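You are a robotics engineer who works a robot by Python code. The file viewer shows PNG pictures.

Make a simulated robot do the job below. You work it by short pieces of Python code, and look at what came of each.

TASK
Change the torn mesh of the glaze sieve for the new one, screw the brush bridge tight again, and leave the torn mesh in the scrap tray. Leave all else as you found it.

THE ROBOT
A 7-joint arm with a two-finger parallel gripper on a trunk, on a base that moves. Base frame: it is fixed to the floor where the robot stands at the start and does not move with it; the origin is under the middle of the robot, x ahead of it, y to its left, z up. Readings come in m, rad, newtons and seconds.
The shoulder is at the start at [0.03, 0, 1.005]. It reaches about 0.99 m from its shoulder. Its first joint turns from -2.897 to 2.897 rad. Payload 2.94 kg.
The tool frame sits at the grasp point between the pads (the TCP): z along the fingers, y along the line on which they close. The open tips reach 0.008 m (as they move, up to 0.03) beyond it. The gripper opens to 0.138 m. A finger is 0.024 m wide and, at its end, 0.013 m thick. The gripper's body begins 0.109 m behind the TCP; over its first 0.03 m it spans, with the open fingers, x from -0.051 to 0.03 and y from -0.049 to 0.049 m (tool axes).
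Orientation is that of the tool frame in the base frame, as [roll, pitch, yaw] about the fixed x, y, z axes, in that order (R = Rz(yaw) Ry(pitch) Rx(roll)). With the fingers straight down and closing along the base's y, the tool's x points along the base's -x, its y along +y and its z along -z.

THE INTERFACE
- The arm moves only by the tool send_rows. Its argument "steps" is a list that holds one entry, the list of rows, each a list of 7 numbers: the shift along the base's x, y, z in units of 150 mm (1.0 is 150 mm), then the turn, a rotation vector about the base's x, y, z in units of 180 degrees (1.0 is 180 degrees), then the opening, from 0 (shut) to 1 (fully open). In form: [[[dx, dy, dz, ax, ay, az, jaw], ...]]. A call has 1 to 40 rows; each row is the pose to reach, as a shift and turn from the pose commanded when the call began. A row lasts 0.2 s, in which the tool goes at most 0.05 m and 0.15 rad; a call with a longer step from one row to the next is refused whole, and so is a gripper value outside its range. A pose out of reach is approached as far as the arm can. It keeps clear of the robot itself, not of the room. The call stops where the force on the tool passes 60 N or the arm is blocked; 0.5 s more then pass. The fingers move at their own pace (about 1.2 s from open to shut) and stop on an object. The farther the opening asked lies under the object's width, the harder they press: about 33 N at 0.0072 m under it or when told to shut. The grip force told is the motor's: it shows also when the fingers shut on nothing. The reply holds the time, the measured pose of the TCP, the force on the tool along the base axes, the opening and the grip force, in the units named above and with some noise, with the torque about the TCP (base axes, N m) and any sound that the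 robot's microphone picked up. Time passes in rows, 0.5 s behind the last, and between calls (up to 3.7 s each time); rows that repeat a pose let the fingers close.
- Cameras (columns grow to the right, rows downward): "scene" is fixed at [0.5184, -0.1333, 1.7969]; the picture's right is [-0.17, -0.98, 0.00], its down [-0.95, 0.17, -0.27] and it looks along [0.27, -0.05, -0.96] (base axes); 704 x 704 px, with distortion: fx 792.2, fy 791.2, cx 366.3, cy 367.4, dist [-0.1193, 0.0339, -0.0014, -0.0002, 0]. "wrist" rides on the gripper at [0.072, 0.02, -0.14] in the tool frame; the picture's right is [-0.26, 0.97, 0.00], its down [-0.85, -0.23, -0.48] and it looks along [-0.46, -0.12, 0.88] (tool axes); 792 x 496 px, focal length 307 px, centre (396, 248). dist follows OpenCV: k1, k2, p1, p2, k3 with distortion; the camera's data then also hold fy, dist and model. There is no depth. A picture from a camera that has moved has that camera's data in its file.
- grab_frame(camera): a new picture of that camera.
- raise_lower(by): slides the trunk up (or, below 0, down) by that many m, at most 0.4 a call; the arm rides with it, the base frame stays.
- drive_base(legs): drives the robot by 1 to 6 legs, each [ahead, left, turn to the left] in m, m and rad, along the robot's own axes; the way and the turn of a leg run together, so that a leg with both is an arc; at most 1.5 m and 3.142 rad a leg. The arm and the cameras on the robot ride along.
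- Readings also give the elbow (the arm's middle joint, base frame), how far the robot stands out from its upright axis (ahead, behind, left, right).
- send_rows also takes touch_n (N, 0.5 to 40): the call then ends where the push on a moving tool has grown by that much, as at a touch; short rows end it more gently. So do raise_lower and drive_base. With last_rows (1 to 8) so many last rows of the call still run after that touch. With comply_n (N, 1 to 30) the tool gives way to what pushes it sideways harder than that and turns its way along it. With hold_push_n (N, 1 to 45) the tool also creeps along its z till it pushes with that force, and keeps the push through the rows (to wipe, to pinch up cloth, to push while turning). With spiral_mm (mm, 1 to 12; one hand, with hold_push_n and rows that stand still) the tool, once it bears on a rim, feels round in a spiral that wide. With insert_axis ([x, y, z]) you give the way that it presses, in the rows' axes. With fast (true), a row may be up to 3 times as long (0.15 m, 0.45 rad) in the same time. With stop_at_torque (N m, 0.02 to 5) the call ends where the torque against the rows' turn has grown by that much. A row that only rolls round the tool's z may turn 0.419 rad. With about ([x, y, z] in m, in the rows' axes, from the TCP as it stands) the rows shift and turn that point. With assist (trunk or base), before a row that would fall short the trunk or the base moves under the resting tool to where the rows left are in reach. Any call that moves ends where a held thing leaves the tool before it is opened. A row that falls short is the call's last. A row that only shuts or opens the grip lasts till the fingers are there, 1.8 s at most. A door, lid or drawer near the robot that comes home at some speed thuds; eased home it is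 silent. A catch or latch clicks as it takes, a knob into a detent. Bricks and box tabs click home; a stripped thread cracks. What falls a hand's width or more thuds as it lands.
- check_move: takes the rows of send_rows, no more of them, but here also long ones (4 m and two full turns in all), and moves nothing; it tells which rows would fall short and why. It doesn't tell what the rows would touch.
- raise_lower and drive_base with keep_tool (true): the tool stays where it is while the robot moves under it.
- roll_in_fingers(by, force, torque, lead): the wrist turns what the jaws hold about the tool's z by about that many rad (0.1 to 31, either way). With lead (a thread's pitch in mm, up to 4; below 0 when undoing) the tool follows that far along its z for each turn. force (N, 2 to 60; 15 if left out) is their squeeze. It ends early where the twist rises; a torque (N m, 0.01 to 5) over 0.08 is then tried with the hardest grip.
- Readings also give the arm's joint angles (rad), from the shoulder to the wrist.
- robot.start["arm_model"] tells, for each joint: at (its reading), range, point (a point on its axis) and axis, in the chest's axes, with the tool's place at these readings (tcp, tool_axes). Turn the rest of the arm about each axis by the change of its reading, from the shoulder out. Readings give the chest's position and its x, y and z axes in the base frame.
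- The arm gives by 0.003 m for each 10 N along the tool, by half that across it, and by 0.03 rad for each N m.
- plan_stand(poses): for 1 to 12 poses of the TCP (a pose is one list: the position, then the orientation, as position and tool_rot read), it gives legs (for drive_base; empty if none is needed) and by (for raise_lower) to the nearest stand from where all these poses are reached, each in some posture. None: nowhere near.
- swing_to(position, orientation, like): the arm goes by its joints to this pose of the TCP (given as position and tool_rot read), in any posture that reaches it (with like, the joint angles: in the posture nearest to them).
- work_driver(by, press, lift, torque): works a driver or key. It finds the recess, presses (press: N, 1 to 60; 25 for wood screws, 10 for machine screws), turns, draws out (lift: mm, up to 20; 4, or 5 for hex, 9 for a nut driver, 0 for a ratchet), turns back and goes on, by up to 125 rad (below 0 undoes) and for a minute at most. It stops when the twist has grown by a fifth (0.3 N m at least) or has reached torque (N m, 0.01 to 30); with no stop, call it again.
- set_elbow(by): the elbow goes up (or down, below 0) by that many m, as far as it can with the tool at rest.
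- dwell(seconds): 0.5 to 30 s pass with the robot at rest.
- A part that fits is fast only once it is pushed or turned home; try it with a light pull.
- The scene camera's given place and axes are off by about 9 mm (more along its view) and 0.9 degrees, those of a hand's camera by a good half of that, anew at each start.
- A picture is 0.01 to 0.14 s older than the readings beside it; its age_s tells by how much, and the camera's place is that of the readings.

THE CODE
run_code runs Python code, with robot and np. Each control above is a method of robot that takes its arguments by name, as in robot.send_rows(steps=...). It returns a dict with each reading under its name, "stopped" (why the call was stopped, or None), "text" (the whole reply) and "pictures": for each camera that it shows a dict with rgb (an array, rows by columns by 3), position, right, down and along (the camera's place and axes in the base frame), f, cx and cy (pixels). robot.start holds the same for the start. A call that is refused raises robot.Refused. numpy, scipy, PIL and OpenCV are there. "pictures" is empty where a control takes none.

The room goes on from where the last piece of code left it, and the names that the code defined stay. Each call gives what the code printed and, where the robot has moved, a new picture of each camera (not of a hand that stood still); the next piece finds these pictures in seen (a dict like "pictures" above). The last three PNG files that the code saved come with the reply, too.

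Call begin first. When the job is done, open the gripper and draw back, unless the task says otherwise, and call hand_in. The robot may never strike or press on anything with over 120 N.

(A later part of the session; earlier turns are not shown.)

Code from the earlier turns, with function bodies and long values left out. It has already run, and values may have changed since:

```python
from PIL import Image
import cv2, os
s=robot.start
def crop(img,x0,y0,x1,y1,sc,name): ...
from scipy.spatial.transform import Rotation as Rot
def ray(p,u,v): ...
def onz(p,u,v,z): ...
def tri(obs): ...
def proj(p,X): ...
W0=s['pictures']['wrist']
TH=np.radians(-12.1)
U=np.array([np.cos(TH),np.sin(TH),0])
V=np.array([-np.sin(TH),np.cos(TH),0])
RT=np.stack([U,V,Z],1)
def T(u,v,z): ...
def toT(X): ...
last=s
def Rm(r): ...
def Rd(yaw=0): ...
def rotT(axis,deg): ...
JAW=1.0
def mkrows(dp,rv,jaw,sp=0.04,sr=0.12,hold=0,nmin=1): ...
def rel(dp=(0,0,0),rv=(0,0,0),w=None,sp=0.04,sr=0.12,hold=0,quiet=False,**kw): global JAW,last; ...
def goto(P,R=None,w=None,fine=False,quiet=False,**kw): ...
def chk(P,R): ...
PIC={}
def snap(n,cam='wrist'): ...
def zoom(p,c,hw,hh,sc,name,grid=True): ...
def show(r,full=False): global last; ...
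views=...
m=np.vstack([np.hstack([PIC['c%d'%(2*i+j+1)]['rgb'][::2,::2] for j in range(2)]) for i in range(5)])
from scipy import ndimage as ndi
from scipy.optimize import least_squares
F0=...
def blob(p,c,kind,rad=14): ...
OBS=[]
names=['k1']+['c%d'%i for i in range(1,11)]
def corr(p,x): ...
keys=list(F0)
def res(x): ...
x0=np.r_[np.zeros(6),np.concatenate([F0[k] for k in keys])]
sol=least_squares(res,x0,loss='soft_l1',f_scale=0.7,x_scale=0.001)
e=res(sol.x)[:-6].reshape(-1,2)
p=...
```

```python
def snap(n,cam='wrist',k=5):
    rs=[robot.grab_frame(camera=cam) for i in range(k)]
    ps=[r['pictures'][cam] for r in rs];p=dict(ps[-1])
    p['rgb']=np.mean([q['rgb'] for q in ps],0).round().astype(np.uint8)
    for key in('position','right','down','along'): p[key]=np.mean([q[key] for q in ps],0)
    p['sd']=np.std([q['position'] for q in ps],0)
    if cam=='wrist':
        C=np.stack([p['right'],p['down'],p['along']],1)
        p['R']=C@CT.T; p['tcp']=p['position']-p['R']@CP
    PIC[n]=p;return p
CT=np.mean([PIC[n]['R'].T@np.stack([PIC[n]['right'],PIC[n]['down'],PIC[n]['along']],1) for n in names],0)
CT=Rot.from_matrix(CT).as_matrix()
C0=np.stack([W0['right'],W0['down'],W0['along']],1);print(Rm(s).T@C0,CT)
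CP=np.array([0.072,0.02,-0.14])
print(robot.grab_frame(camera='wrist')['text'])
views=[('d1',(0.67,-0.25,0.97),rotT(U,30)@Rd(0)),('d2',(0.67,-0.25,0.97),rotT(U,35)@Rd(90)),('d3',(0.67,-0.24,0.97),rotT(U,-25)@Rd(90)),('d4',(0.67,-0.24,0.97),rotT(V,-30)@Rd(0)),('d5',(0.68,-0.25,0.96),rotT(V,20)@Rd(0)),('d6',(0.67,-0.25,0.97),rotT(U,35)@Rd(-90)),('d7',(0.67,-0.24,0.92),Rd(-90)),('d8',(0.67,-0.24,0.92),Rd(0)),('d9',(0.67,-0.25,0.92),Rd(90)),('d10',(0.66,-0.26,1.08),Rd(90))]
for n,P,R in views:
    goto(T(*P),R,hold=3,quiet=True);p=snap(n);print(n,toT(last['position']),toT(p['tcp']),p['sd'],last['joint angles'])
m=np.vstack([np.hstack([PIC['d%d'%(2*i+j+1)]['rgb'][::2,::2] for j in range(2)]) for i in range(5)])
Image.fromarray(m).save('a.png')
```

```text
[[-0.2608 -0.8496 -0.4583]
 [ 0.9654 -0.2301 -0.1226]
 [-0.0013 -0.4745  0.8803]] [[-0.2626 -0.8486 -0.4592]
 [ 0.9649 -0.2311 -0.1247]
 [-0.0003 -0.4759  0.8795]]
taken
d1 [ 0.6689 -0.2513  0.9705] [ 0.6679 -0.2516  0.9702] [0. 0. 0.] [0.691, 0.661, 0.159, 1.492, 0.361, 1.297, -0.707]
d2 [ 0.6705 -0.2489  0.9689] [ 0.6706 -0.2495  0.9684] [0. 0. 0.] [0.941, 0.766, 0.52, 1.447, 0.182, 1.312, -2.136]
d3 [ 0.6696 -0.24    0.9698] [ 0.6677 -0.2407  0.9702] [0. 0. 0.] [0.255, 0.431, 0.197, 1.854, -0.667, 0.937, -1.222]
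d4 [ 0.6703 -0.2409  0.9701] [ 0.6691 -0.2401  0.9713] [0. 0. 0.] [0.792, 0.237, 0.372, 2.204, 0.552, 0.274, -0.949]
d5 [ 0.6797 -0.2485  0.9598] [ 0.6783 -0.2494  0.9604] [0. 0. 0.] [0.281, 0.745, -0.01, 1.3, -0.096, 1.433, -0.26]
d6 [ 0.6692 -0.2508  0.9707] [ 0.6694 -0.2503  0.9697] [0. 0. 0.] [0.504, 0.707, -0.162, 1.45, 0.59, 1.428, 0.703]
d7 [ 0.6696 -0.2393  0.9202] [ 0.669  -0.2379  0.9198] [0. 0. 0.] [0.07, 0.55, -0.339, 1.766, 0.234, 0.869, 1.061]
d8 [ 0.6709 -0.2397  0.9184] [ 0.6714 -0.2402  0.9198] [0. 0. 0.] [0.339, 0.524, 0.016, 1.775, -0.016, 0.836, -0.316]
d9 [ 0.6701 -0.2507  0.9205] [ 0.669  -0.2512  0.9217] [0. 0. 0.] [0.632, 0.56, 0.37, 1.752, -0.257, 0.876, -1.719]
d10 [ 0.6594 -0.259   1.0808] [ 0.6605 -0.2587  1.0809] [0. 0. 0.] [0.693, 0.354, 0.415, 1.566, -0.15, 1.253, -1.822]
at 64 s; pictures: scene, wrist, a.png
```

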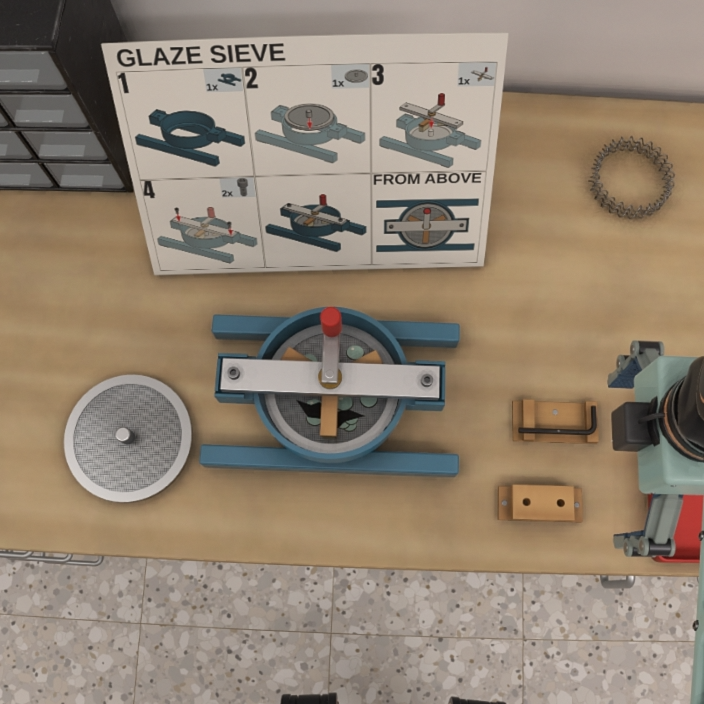

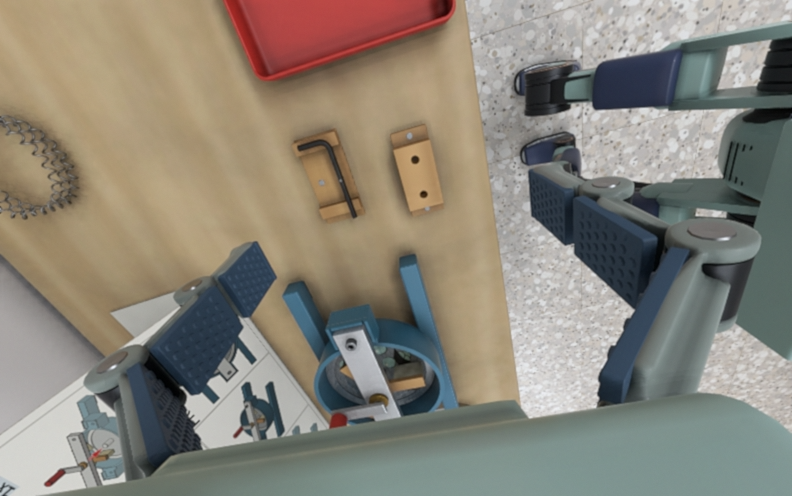

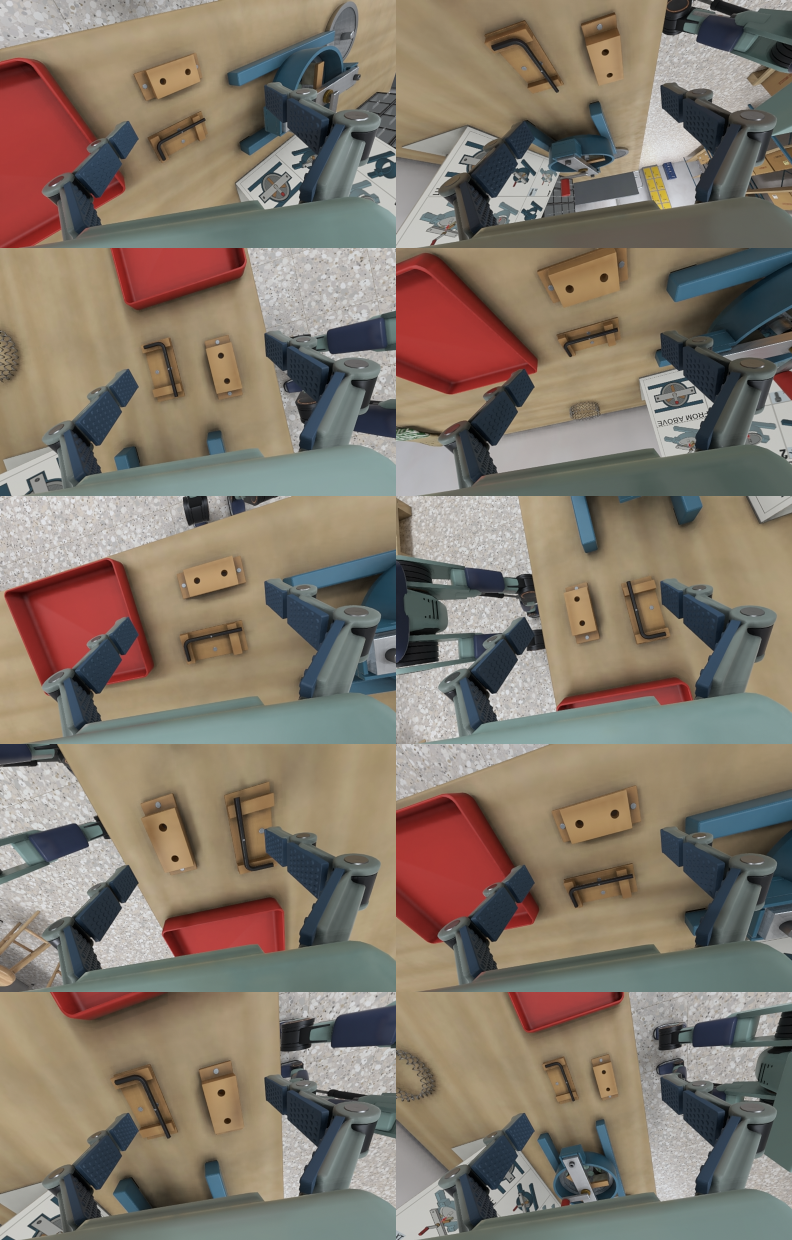

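```python
CAL=sol.x[:6].copy()
for i,k in enumerate(keys): F0[k]=sol.x[6+3*i:9+3*i]
names=['k1']+['c%d'%i for i in range(1,11)]+['d%d'%i for i in range(1,11)]
for n in names:
    p=PIC[n];C=np.stack([p['right'],p['down'],p['along']],1);p['R']=C@CT.T;p['tcp']=p['position']-p['R']@CP
OBS=[]
for n in names:
    for k in F0:
        q=corr(PIC[n],CAL)
        b=blob(PIC[n],proj(q,F0[k]),k[0])
        if b and b[0]<9:
            if k[0]=='f':
                o=q['position'];d=F0[k]-o
                # skip fixing screws that may be partly hidden by the block
                if k=='f1' and d@V>0.25*abs(d[2]): continue
                if k=='f2' and d@V<-0.25*abs(d[2]): continue
            OBS.append((n,k,b[1],b[2]))
print(len(OBS))
def res(x,usef):
    c=x[:7] if usef else x[:6]
    out=[];
    Q={}
    for j,n in enumerate(names):
        q=corr(PIC[n],c);q['position']=q['position']+x[22+3*j:25+3*j];Q[n]=q
    for n,k,uv,_ in OBS: out.append((proj(Q[n],x[7+3*keys.index(k):10+3*keys.index(k)])-uv)/0.25)
    return np.concatenate(out+[x[:3]/0.005,x[3:6]/0.01,[x[6]/0.02],x[22:]/0.0006])
x0=np.r_[CAL,0,np.concatenate([F0[k] for k in keys]),np.zeros(3*len(names))]
for usef in (True,False):
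    sol=least_squares(res,x0,args=(usef,),loss='soft_l1',f_scale=2,x_scale=0.001)
    J=sol.jac;sd=np.sqrt(np.diag(np.linalg.inv(J.T@J)))
    print(sol.cost,sol.x[:7],sd[:7])
    for i,k in enumerate(keys): print(k,toT(sol.x[7+3*i:10+3*i]),sd[7+3*i:10+3*i])
print((sol.x[22:].reshape(-1,3)@RT*1000).round(1))
print(np.abs(res(sol.x,False)[:2*len(OBS)]).mean()*.25)
```

```text
88
43.83376260646871 [-0.0098  0.0009  0.0054  0.0043 -0.0005  0.0051 -0.0006] [0.0005 0.0004 0.0009 0.0013 0.0016 0.0033 0.004 ]
h1 [ 0.6399 -0.2062  0.882 ] [0.0002 0.0003 0.0007]
h2 [ 0.64   -0.246   0.8819] [0.0002 0.0002 0.0007]
f1 [ 0.6398 -0.1832  0.8672] [0.0003 0.0004 0.0008]
f2 [ 0.64   -0.2687  0.8671] [0.0003 0.0002 0.0008]
f3 [ 0.7514 -0.2458  0.865 ] [0.0005 0.0003 0.0008]
43.84567135756474 [-0.0098  0.0009  0.0053  0.0043 -0.0005  0.0051  0.    ] [0.0005 0.0004 0.0009 0.0013 0.0016 0.0033 0.02  ]
h1 [ 0.6399 -0.2062  0.882 ] [0.0002 0.0003 0.0007]
h2 [ 0.64   -0.246   0.8819] [0.0002 0.0002 0.0007]
f1 [ 0.6398 -0.1832  0.8672] [0.0003 0.0004 0.0007]
f2 [ 0.64   -0.2687  0.8671] [0.0002 0.0002 0.0007]
f3 [ 0.7514 -0.2458  0.8651] [0.0004 0.0003 0.0007]
[[-0.9 -0.1  0.5]
 [ 0.3  0.4  0.4]
 [ 0.5  0.   0.4]
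 [-0.3 -0.2  0.4]
 [ 0.3  0.1  0.6]
 [ 0.9 -1.  -0. ]
 [ 0.3 -0.1 -0.2]
 [-0.7 -0.4 -0.3]
 [-0.1 -1.  -0.1]
 [ 0.   0.9  0.4]
 [ 0.2 -0.8  0.2]
 [ 0.   0.7 -0.2]
 [-0.7  0.7  0.2]
 [ 0.9  0.7  0.1]
 [-0.1  0.3 -0.6]
 [ 0.8  0.5 -0.2]
 [-0.  -0.2  0.6]
 [-0.1 -1.4 -0.9]
 [-1.2  0.5 -0.3]
 [ 0.8  0.4 -0.7]
 [-1.2 -0.7 -0.2]]
0.08127616075361742
at 64 s; pictures: none, as the robot has not moved
```

```python
CAL=sol.x[:6].copy()
H1=sol.x[7:10].copy();H2=sol.x[10:13].copy()
RAW={n:PIC[n] for n in names}
for j,n in enumerate(names):
    q=corr(RAW[n],CAL);q['position']=q['position']+sol.x[22+3*j:25+3*j];PIC[n]=q
def snap(n,cam='wrist',k=3):
    rs=[robot.grab_frame(camera=cam) for i in range(k)]
    ps=[r['pictures'][cam] for r in rs];p=dict(ps[-1])
    p['rgb']=np.mean([q['rgb'] for q in ps],0).round().astype(np.uint8)
    if cam=='wrist':
        C=np.stack([p['right'],p['down'],p['along']],1)
        p['R']=C@CT.T; p['tcp']=p['position']-p['R']@CP
        p=corr(p,CAL)
    PIC[n]=p;return p
zoom('d7',T(0.735,-0.245,0.88),70,100,5,'a.png')
zoom('d9',T(0.735,-0.245,0.88),70,100,5,'b.png')
zoom('d4',T(0.735,-0.245,0.88),90,60,6,'c.png')
```

```text
a.png origin 434 86 scale 5
b.png origin 226 138 scale 5
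c.png origin 299 128 scale 6
at 64 s; pictures: a.png, b.png, c.png
```

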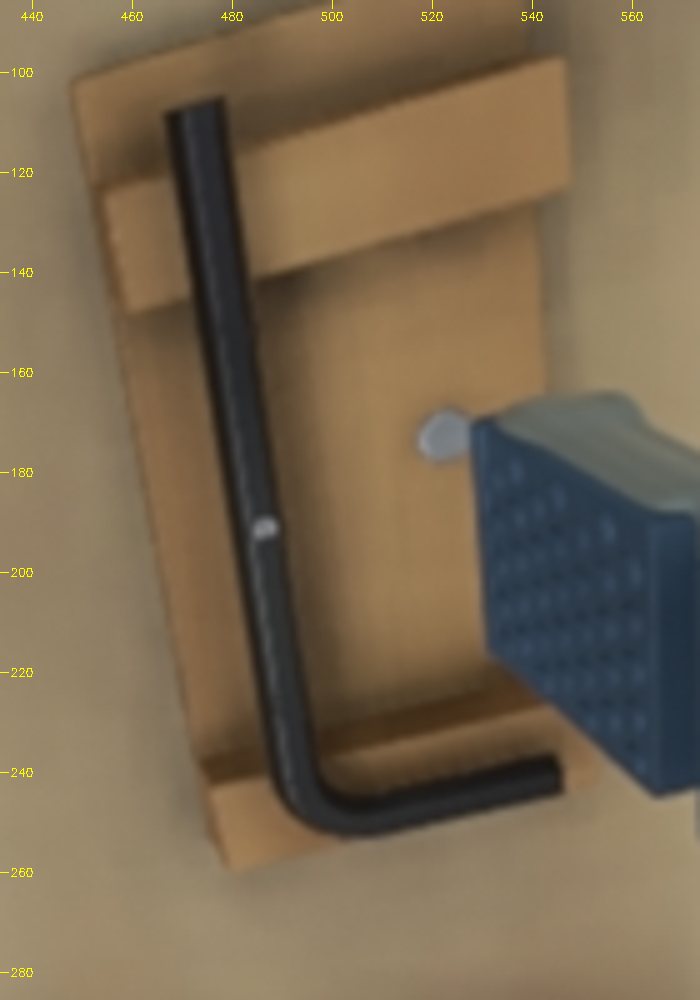

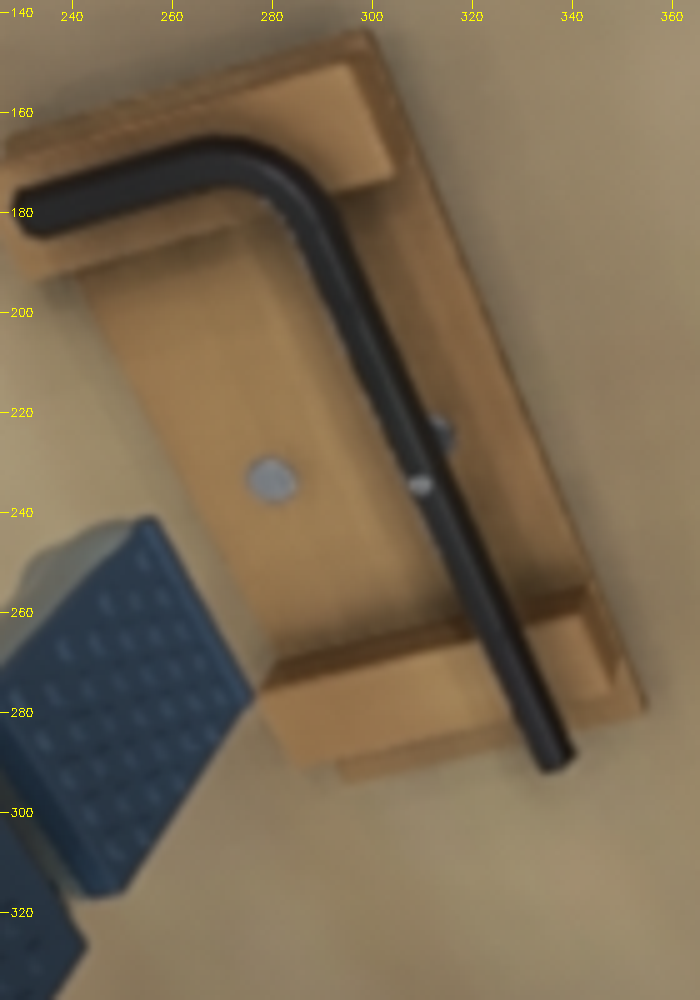

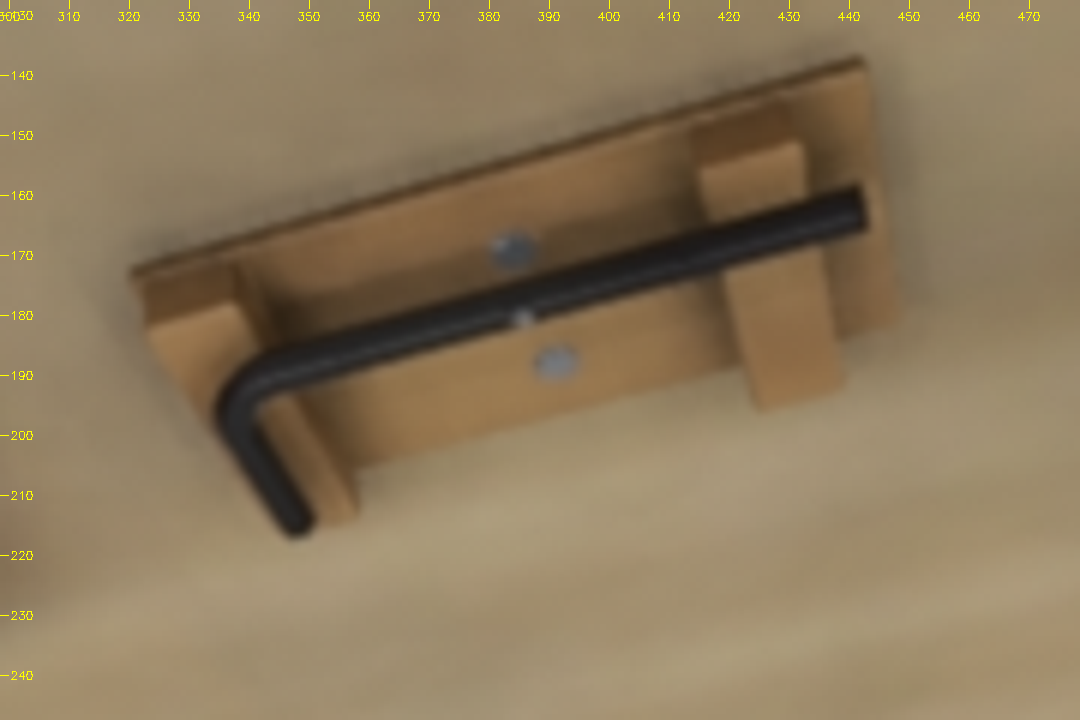

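```python
def t3(*a):
    X,e=tri([(PIC[a[i]],a[i+1],a[i+2]) for i in range(0,len(a),3)]);return toT(X),e
print('tip',t3('d7',472.5,106.5,'d9',337,289.5,'d4',442.5,162))
print('short end',t3('d7',545.5,240.5,'d9',230.5,180.5,'d4',348,215))
print('dot',t3('d7',486.5,191,'d9',309.5,234.5,'d4',385.7,180.5))
print('bolster L near outer',t3('d7',454,124,'d9',348,276,'d4',432,151))
print('bolster L near inner',t3('d7',459,148,'d9',341.5,260.5,'d4',415,156))
print('bolster L far inner',t3('d7',547.5,123,'d9',277,276,'d4',425,196))
print('bolster R near inner',t3('d7',475.5,243,'d9',304.5,172,'d4',338,178))
print('bolster R near outer',t3('d7',479.5,260,'d9',295,150,'d4',323,182))
print('base near L',t3('d7',447.5,102,'d9',355,279,'d4',442.5,139))
for uv in[(491,238),(497,246),(505,249),(520,246)]: print(toT(onz(PIC['d7'],*uv,0.882)))
views=[('s0',(0.70,-0.15,1.10),Rd(60)),('s1',(0.755,-0.10,1.02),Rd(90)),('s2',(0.73,-0.09,1.03),Rd(0)),('s3',(0.70,0.03,1.08),Rd(0)),('s4',(0.72,0.15,1.06),Rd(0)),('s5',(0.755,0.16,1.02),Rd(-90)),('s6',(0.70,0.27,0.98),Rd(-90)),('s7',(0.69,0.29,0.96),Rd(0))]
views[1]=('s1',(0.755,-0.10,1.05),Rd(90));views[2]=('s2',(0.72,-0.10,1.04),Rd(0))
for n,P,R in views:
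    goto(T(*P),R,hold=3,quiet=True);p=snap(n);print(n,toT(last['position']),last['joint angles'])
m=np.vstack([np.hstack([PIC['s%d'%(2*i+j)]['rgb'] for j in range(2)]) for i in range(2)])
Image.fromarray(m).save('a.png')
m=np.vstack([np.hstack([PIC['s%d'%(2*i+j)]['rgb'] for j in range(2)]) for i in range(2,4)])
Image.fromarray(m).save('b.png')
```

```text
tip (array([ 0.7247, -0.1989,  0.8776]), [0.0003, 0.0001, 0.0002])
short end (array([ 0.7577, -0.2898,  0.877 ]), [0.0004, 0.0003, 0.0004])
dot (array([ 0.7251, -0.2455,  0.8801]), [0.0004, 0.0003, 0.0004])
bolster L near outer (array([ 0.7145, -0.2053,  0.8737]), [0.0004, 0.0003, 0.0001])
bolster L near inner (array([ 0.7147, -0.2186,  0.8736]), [0.0003, 0.0001, 0.0002])
bolster L far inner (array([ 0.7635, -0.2185,  0.8736]), [0.0003, 0.0002, 0.0002])
bolster R near inner (array([ 0.7148, -0.2818,  0.8734]), [0.0006, 0.0003, 0.0004])
bolster R near outer (array([ 0.7152, -0.2951,  0.8731]), [0.0001, 0.0002, 0.0002])
base near L (array([ 0.7145, -0.1949,  0.8634]), [0.0006, 0.0005, 0.0005])
[ 0.7231 -0.2754  0.882 ]
[ 0.726 -0.282  0.882]
[ 0.7306 -0.2855  0.882 ]
[ 0.7399 -0.2859  0.882 ]
s0 [ 0.7004 -0.1503  1.1002] [0.424, 0.372, 0.377, 1.48, -0.136, 1.312, -1.077]
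s1 [ 0.7572 -0.1013  1.0509] [0.358, 0.572, 0.496, 1.353, -0.274, 1.285, -1.428]
s2 [ 0.7173 -0.0985  1.0388] [0.171, 0.436, 0.18, 1.538, -0.082, 1.178, 0.026]
s3 [0.6994 0.0289 1.0804] [-0.038, 0.386, 0.234, 1.497, -0.089, 1.262, 0.286]
s4 [0.7207 0.1502 1.0582] [-0.258, 0.576, 0.255, 1.269, -0.143, 1.314, 0.508]
s5 [0.7552 0.16   1.0208] [-0.431, 0.698, -0.044, 1.152, 0.033, 1.292, 1.962]
s6 [0.6998 0.2702 0.9803] [-0.628, 0.749, -0.033, 1.182, 0.026, 1.211, 2.166]
s7 [0.6912 0.2908 0.9608] [-0.476, 0.798, 0.305, 1.185, -0.236, 1.192, 0.778]
at 82 s; pictures: scene, wrist, a.png, b.png
```

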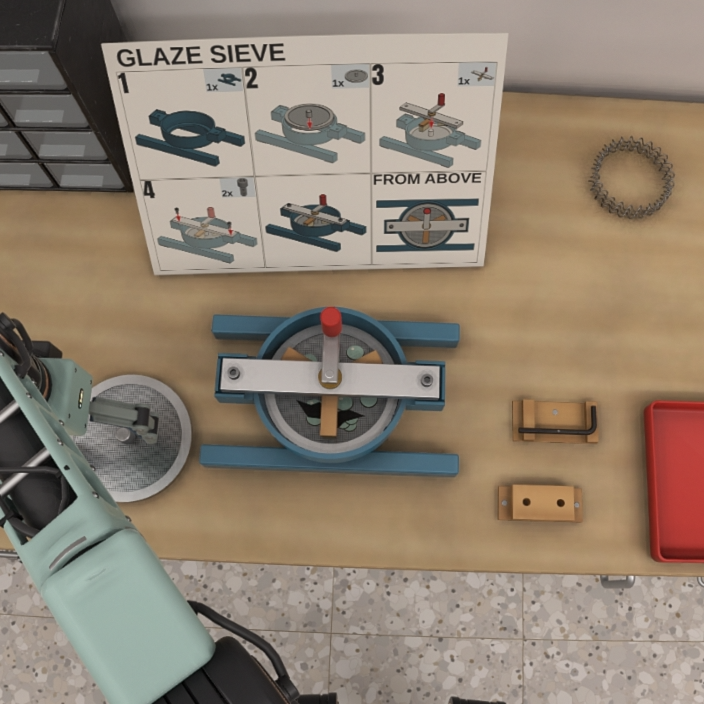

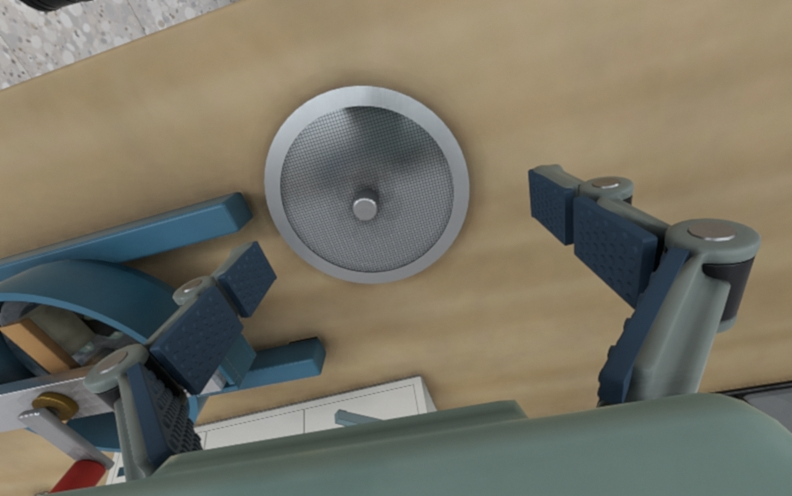

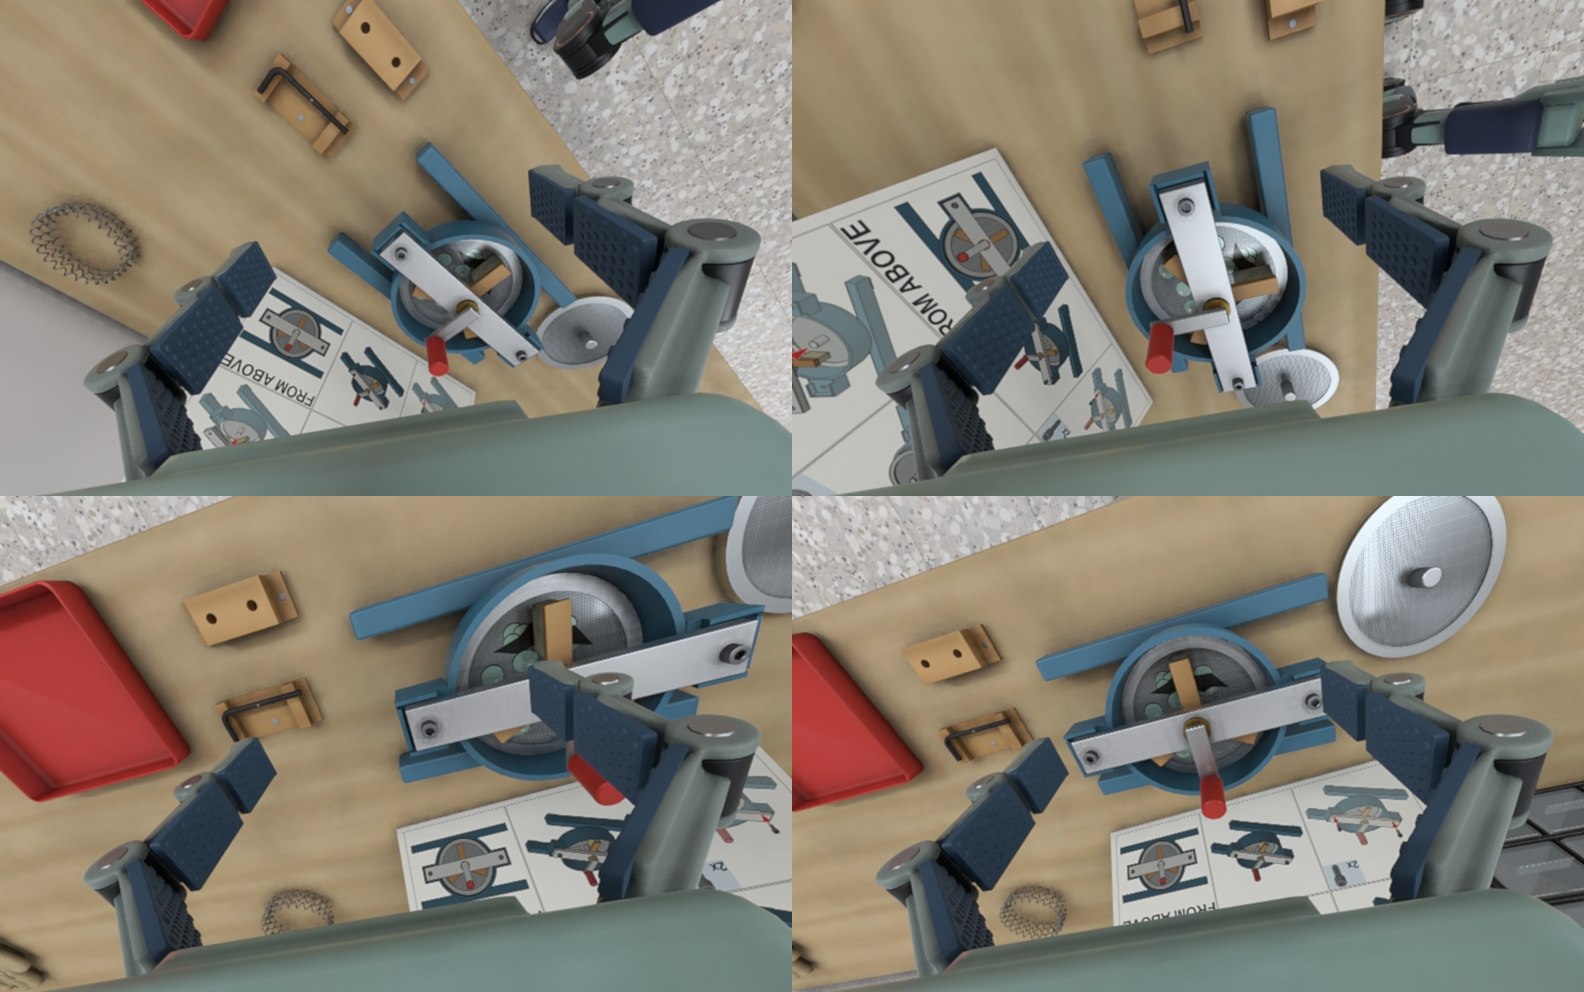

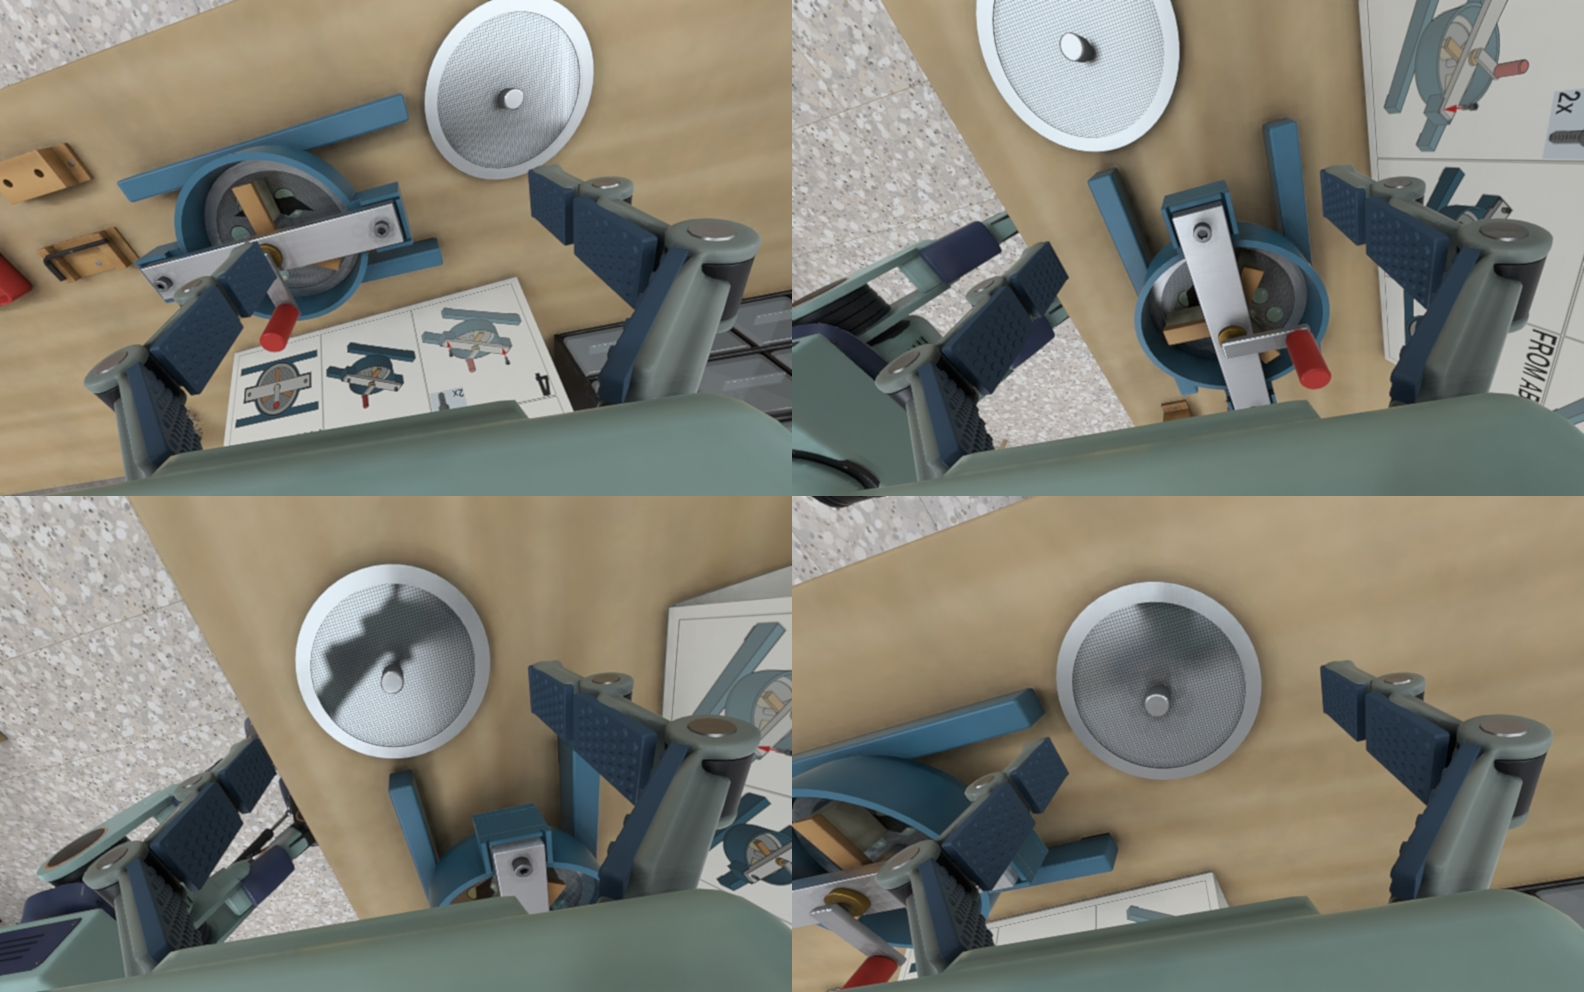

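```python
def tiles(items,hw,hh,sc,name,cols=3):
    ims=[]
    for p,c in items:
        zoom_quiet(p,c,hw,hh,sc);ims.append(np.array(Image.open('/tmp/_z.png')))
    while len(ims)%cols: ims.append(np.zeros_like(ims[0]))
    Image.fromarray(np.vstack([np.hstack(ims[i:i+cols]) for i in range(0,len(ims),cols)])).save(name)
import io,contextlib
def zoom_quiet(p,c,hw,hh,sc):
    with contextlib.redirect_stdout(io.StringIO()): zoom(p,c,hw,hh,sc,'/tmp/_z.png')
print(t3('s0',401,254,'s1',394,207,'s2',429,233,'s3',299,261,'s4',163,286))
print(t3('s2',738,158,'s3',523,206,'s4',382,229,'s5',410,233,'s6',521,370))
print('handle',t3('s0',439,368,'s1',367,363,'s3',421,314,'s4',272,341,'s5',525,376))
print('knob',t3('s3',640,80,'s4',513,98,'s5',279,46,'s6',392,186,'s7',364,208))
tiles([('s0',(401,254)),('s1',(394,207)),('s2',(429,233)),('s3',(299,261)),('s4',(163,286)),('d10',(351,343))],30,30,8,'a.png')
tiles([('s2',(738,158)),('s3',(523,206)),('s4',(382,229)),('s5',(410,233)),('s6',(521,370)),('s1',(446,385))],30,30,8,'b.png')
```

```text
(array([ 0.7592, -0.0823,  0.9605]), [0.0005, 0.0006, 0.0004, 0.0005, 0.0002])
(array([0.759 , 0.1305, 0.9608]), [0.0007, 0.0013, 0.0016, 0.001, 0.0012])
handle (array([0.8112, 0.0235, 1.0095]), [0.0006, 0.0013, 0.0022, 0.0021, 0.0022])
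knob (array([0.6978, 0.2676, 0.8881]), [0.0012, 0.0013, 0.001, 0.0008, 0.0])
at 82 s; pictures: a.png, _z.png, b.png
```

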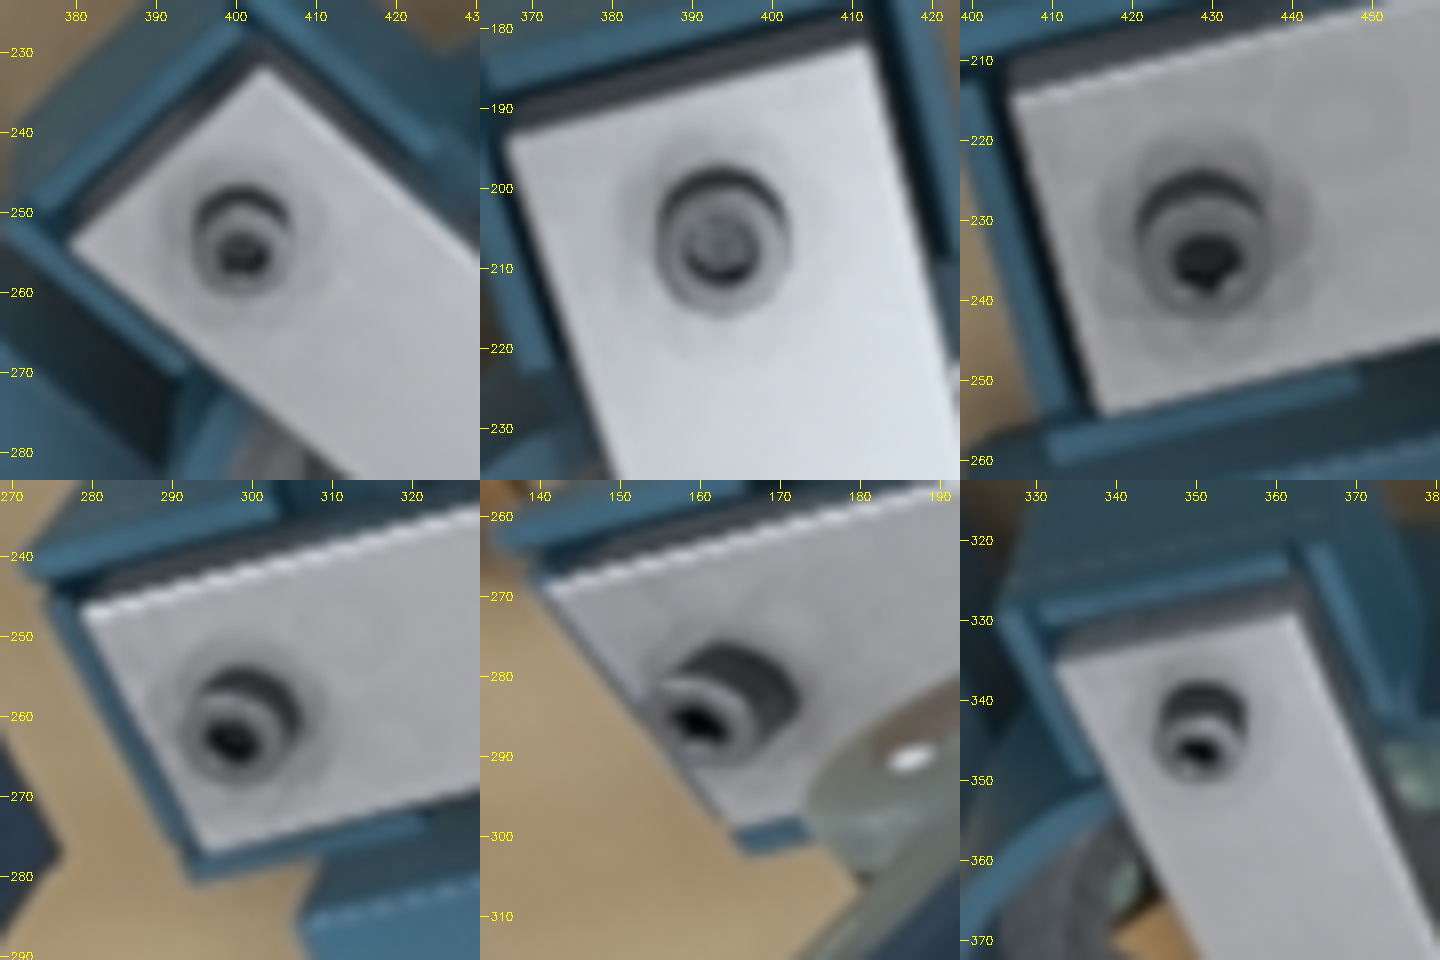

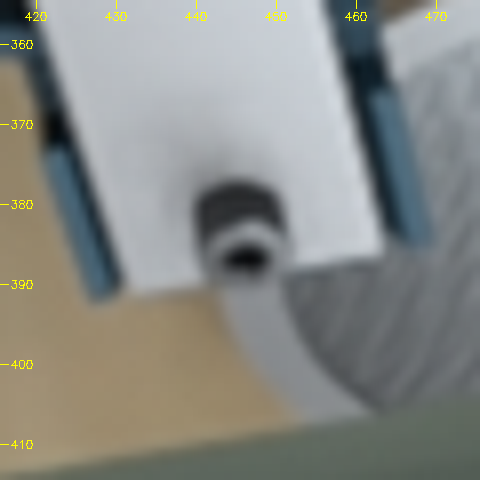

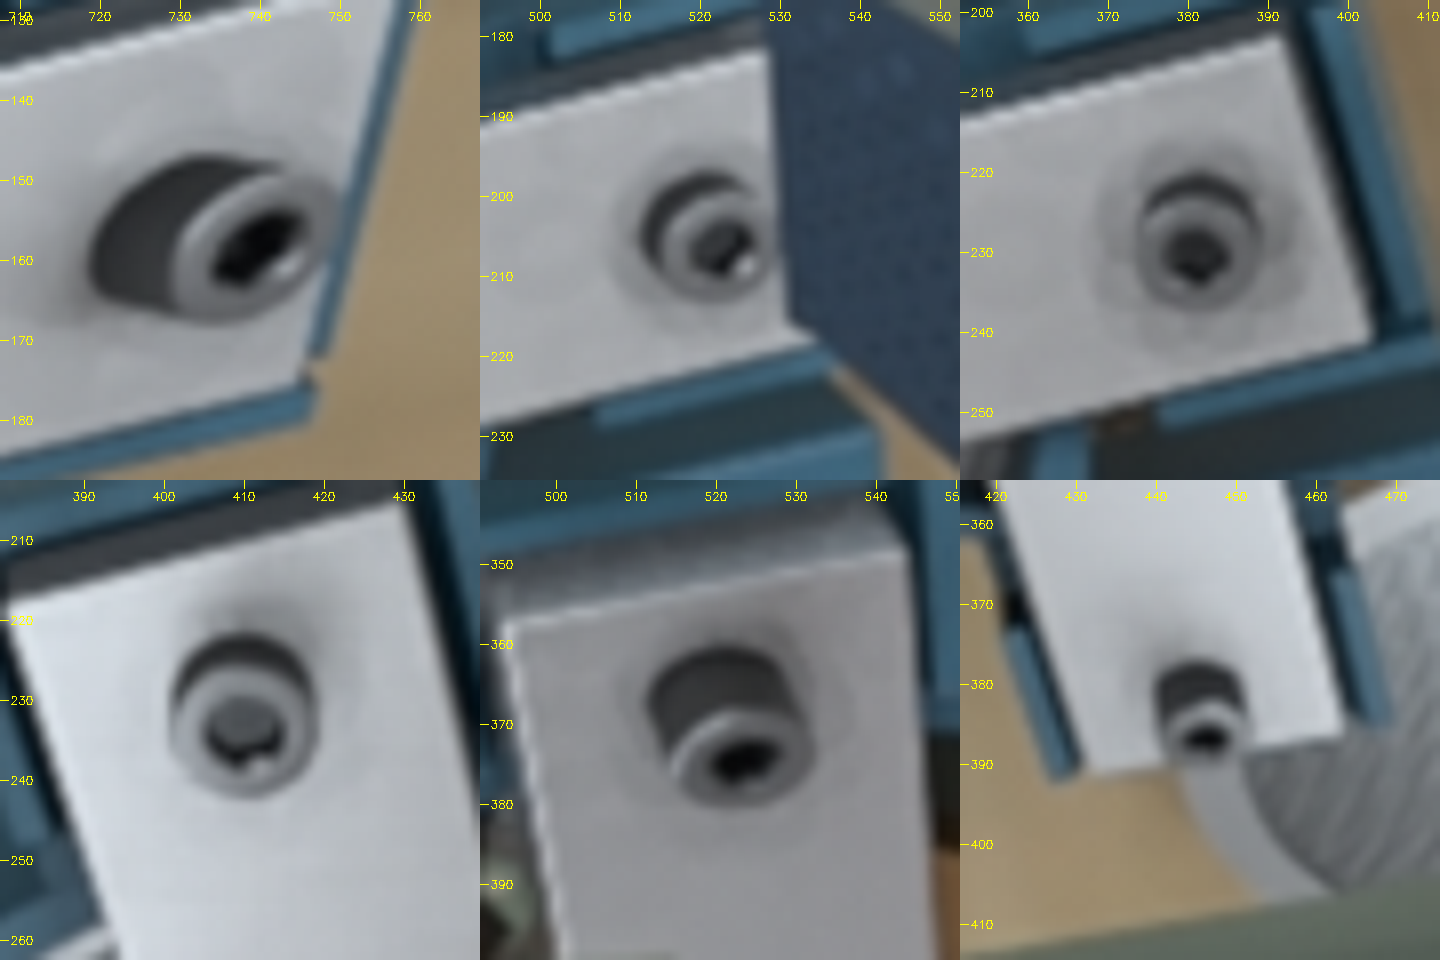

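```python
a=t3('s0',400.7,255.3,'s1',393.7,208,'s2',429.2,235.2,'s3',297.5,263.2,'s4',160,286,'d10',350.5,346.3);print('R',a);SR=T(*a[0])
a=t3('s2',739.8,158.5,'s3',522.7,206.3,'s4',381,230.3,'s5',410,233.7,'s6',523.3,374.3,'s1',446.3,386.3);print('L',a);SL=T(*a[0])
print('R far corner',t3('s0',379,254,'s1',366.5,193.5,'s2',416,254.5,'s3',294,277,'s4',164.5,299,'d10',332.3,335.5))
print('R near corner',t3('s0',403.5,231.5,'s1',412,181.5,'s2',404.5,214.5,'s3',278.5,246.5,'s4',140,269,'d10',362.5,329))
print('L near corner',t3('s3',528.5,182,'s4',391.5,202.5,'s5',380.3,217.5,'s6',493.3,357.5,'s1',463.5,386))
print('L far corner',t3('s4',403,241,'s5',430.3,205,'s6',544,348,'s1',431,391))
print('wall R far outer',t3('s2',409.5,260.3,'s3',292,281,'s4',165,302.3))
# mesh diameter
for n,pts in [('s7',[(264,180),(470,190),(362,85),(378,283)]),('s6',[(295,164),(491,163),(390,68),(390,262)])]:
    q=np.array([toT(onz(PIC[n],*a,0.863)) for a in pts]);print(q)
tiles([('s3',(405,260)),('s5',(470,330))],100,90,4,'a.png',2)
tiles([('s7',(364,200)),('s3',(640,80))],50,50,7,'b.png',2)
```

```text
R (array([ 0.759 , -0.0827,  0.9636]), [0.0006, 0.0005, 0.0002, 0.001, 0.0016, 0.0004])
L (array([0.7587, 0.1299, 0.963 ]), [0.0005, 0.0007, 0.0015, 0.0004, 0.0008, 0.0006])
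R far corner (array([ 0.777 , -0.0968,  0.9559]), [0.0006, 0.0006, 0.0003, 0.001, 0.0017, 0.0004])
R near corner (array([ 0.7408, -0.0969,  0.9558]), [0.0005, 0.0006, 0.0004, 0.0009, 0.0014, 0.0003])
L near corner (array([0.7411, 0.1425, 0.9543]), [0.0035, 0.0019, 0.0011, 0.0007, 0.0021])
L far corner (array([0.7771, 0.1436, 0.9548]), [0.0012, 0.0002, 0.0008, 0.0004])
wall R far outer (array([ 0.7833, -0.1039,  0.9511]), [0.0006, 0.0013, 0.0019])
[[0.6646 0.1952 0.863 ]
 [0.7138 0.3466 0.863 ]
 [0.6231 0.2881 0.863 ]
 [0.7794 0.252  0.863 ]]
[[0.6248 0.2994 0.863 ]
 [0.7787 0.2578 0.863 ]
 [0.7181 0.3437 0.863 ]
 [0.6739 0.1895 0.863 ]]
at 82 s; pictures: a.png, _z.png, b.png
```

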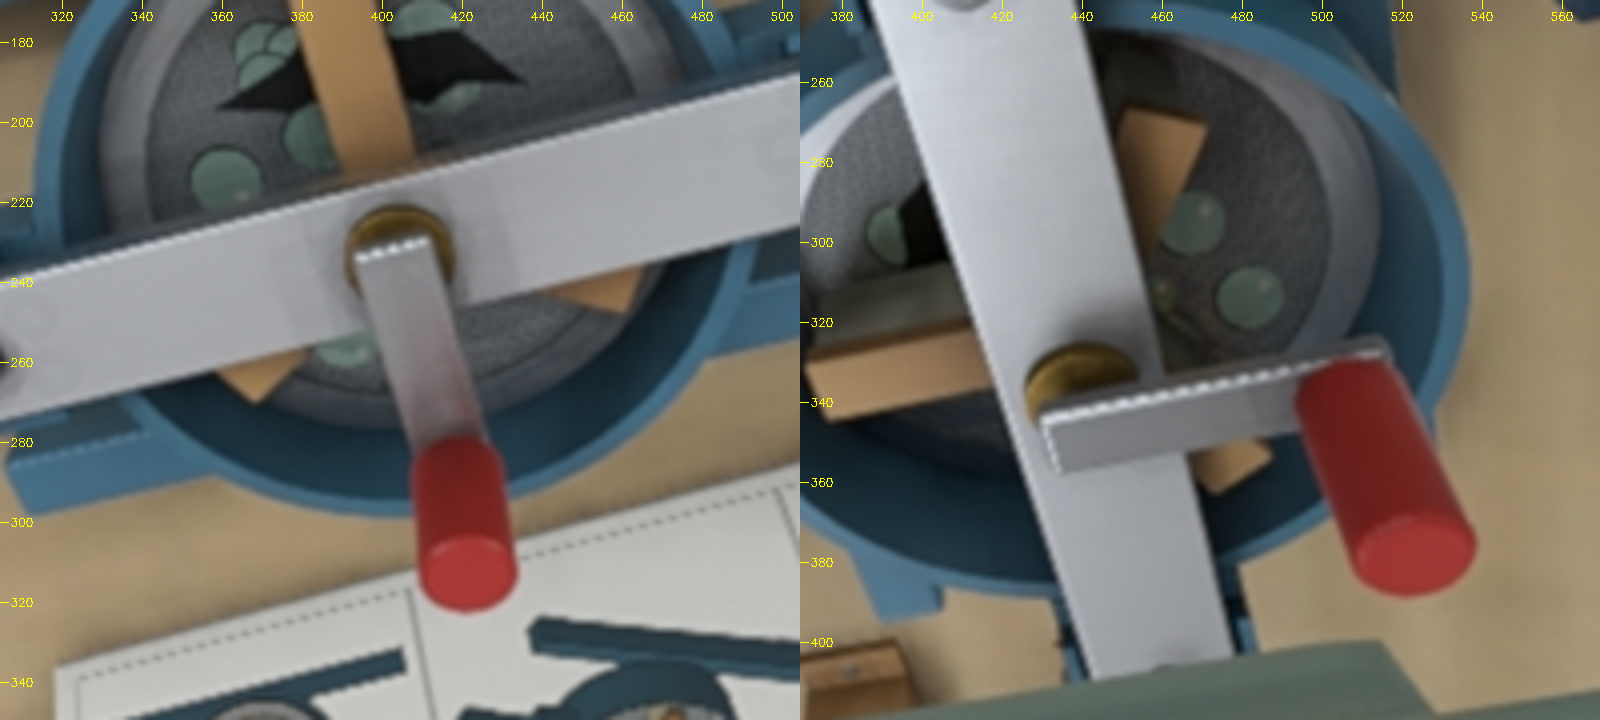

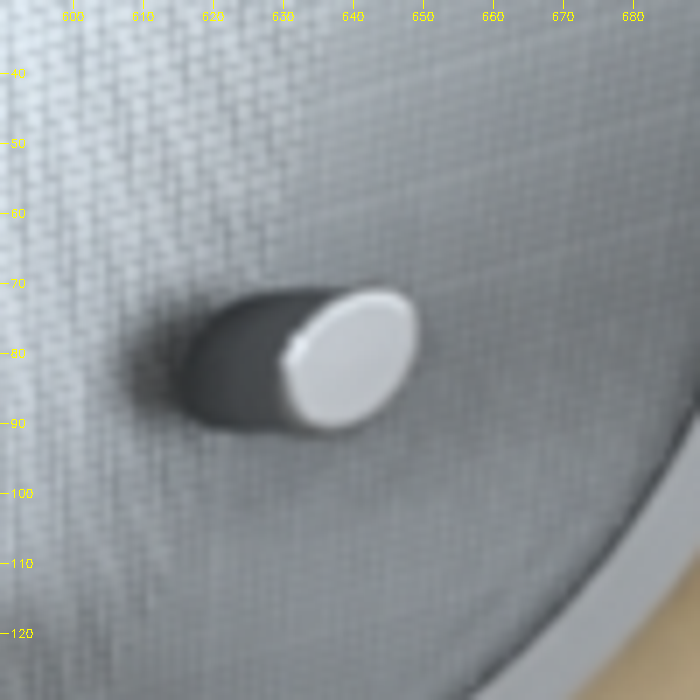

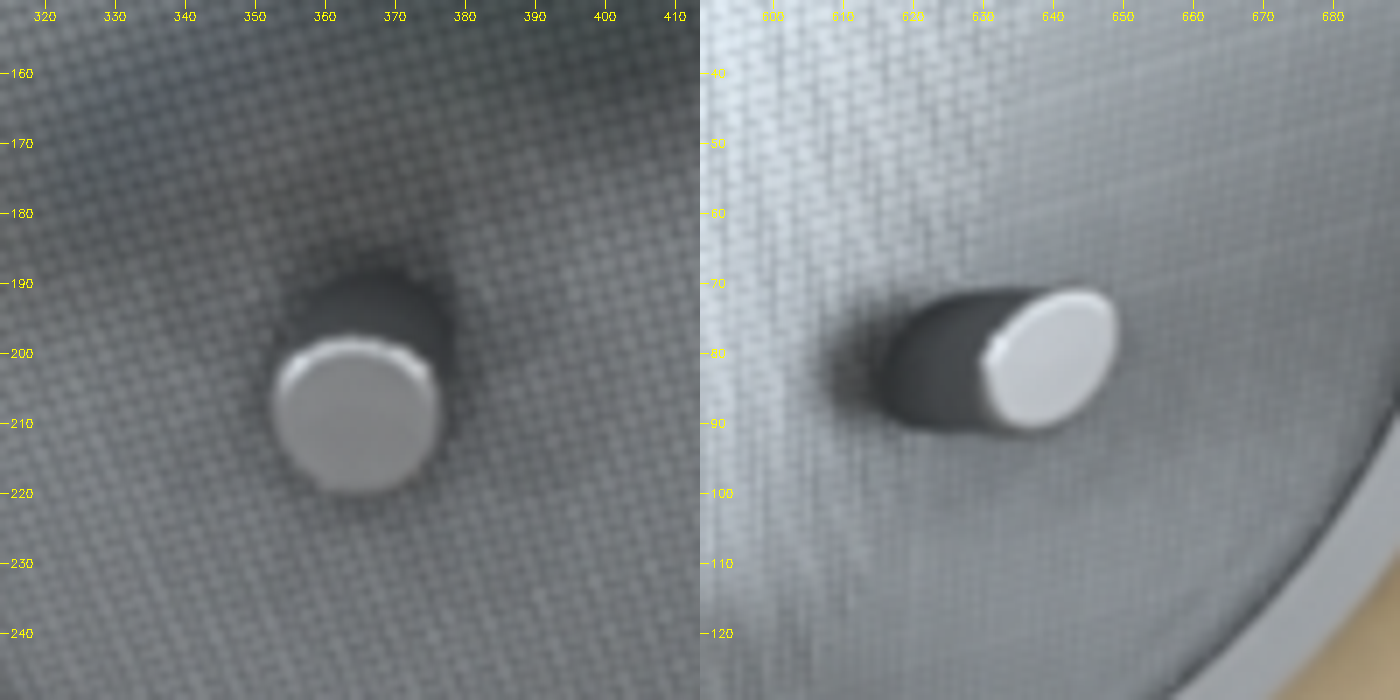

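```python
goto(T(0.66,0.2,1.10),Rd(0),quiet=True)
goto(T(0.62,-0.10,1.10),Rd(0),w=0.0,quiet=True)
goto(T(0.615,-0.10,0.92),Rd(0),hold=2)
p=snap('f0')
r=rel((0,0,-0.05),sp=0.002,touch_n=3)
r=rel(hold=3)
p=snap('f1')
r=rel((0,0,0.04))
zoom('f0',(400,230),80,90,5,'a.png')
```

```text
t 86.9 uvz [ 0.6133 -0.0988  0.9205] rot [-3.139, 0.001, 2.928] F [-0.7 -0.2 -0.2] M [-0.01 -0.02 -0.03] w 0.0 g 26.4 stop None
   > mean force: [0.12, 0.08, -0.17]
t 91.2 uvz [ 0.6142 -0.1001  0.8862] rot [-3.139, 0.001, 2.928] F [-0.7 -0.1  0.2] M [0.05 0.01 0.02] w 0.0 g 25.8 stop stopped in row 19: the force on the tool changed by as much as was asked; the commanded pose now lies on the row's line, as far along as the tool got
   > stopped in row 19: the force on the tool changed by as much as was asked; the commanded pose now lies on the row's line, as far along as the tool got
t 92.1 uvz [ 0.613  -0.0986  0.8857] rot [-3.139, 0.001, 2.928] F [ 0.6 -1.   0.3] M [-0.02 -0.01  0.  ] w 0.0 g 26.1 stop None
   > mean force: [-0.09, 0.24, 0.3]
t 92.8 uvz [ 0.6131 -0.0996  0.9261] rot [-3.139, 0.003, 2.928] F [ 0.2 -0.4  0.4] M [0.02 0.04 0.01] w 0.0 g 26.7 stop None
a.png origin 320 140 scale 5
at 93 s; pictures: scene, wrist, a.png
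```

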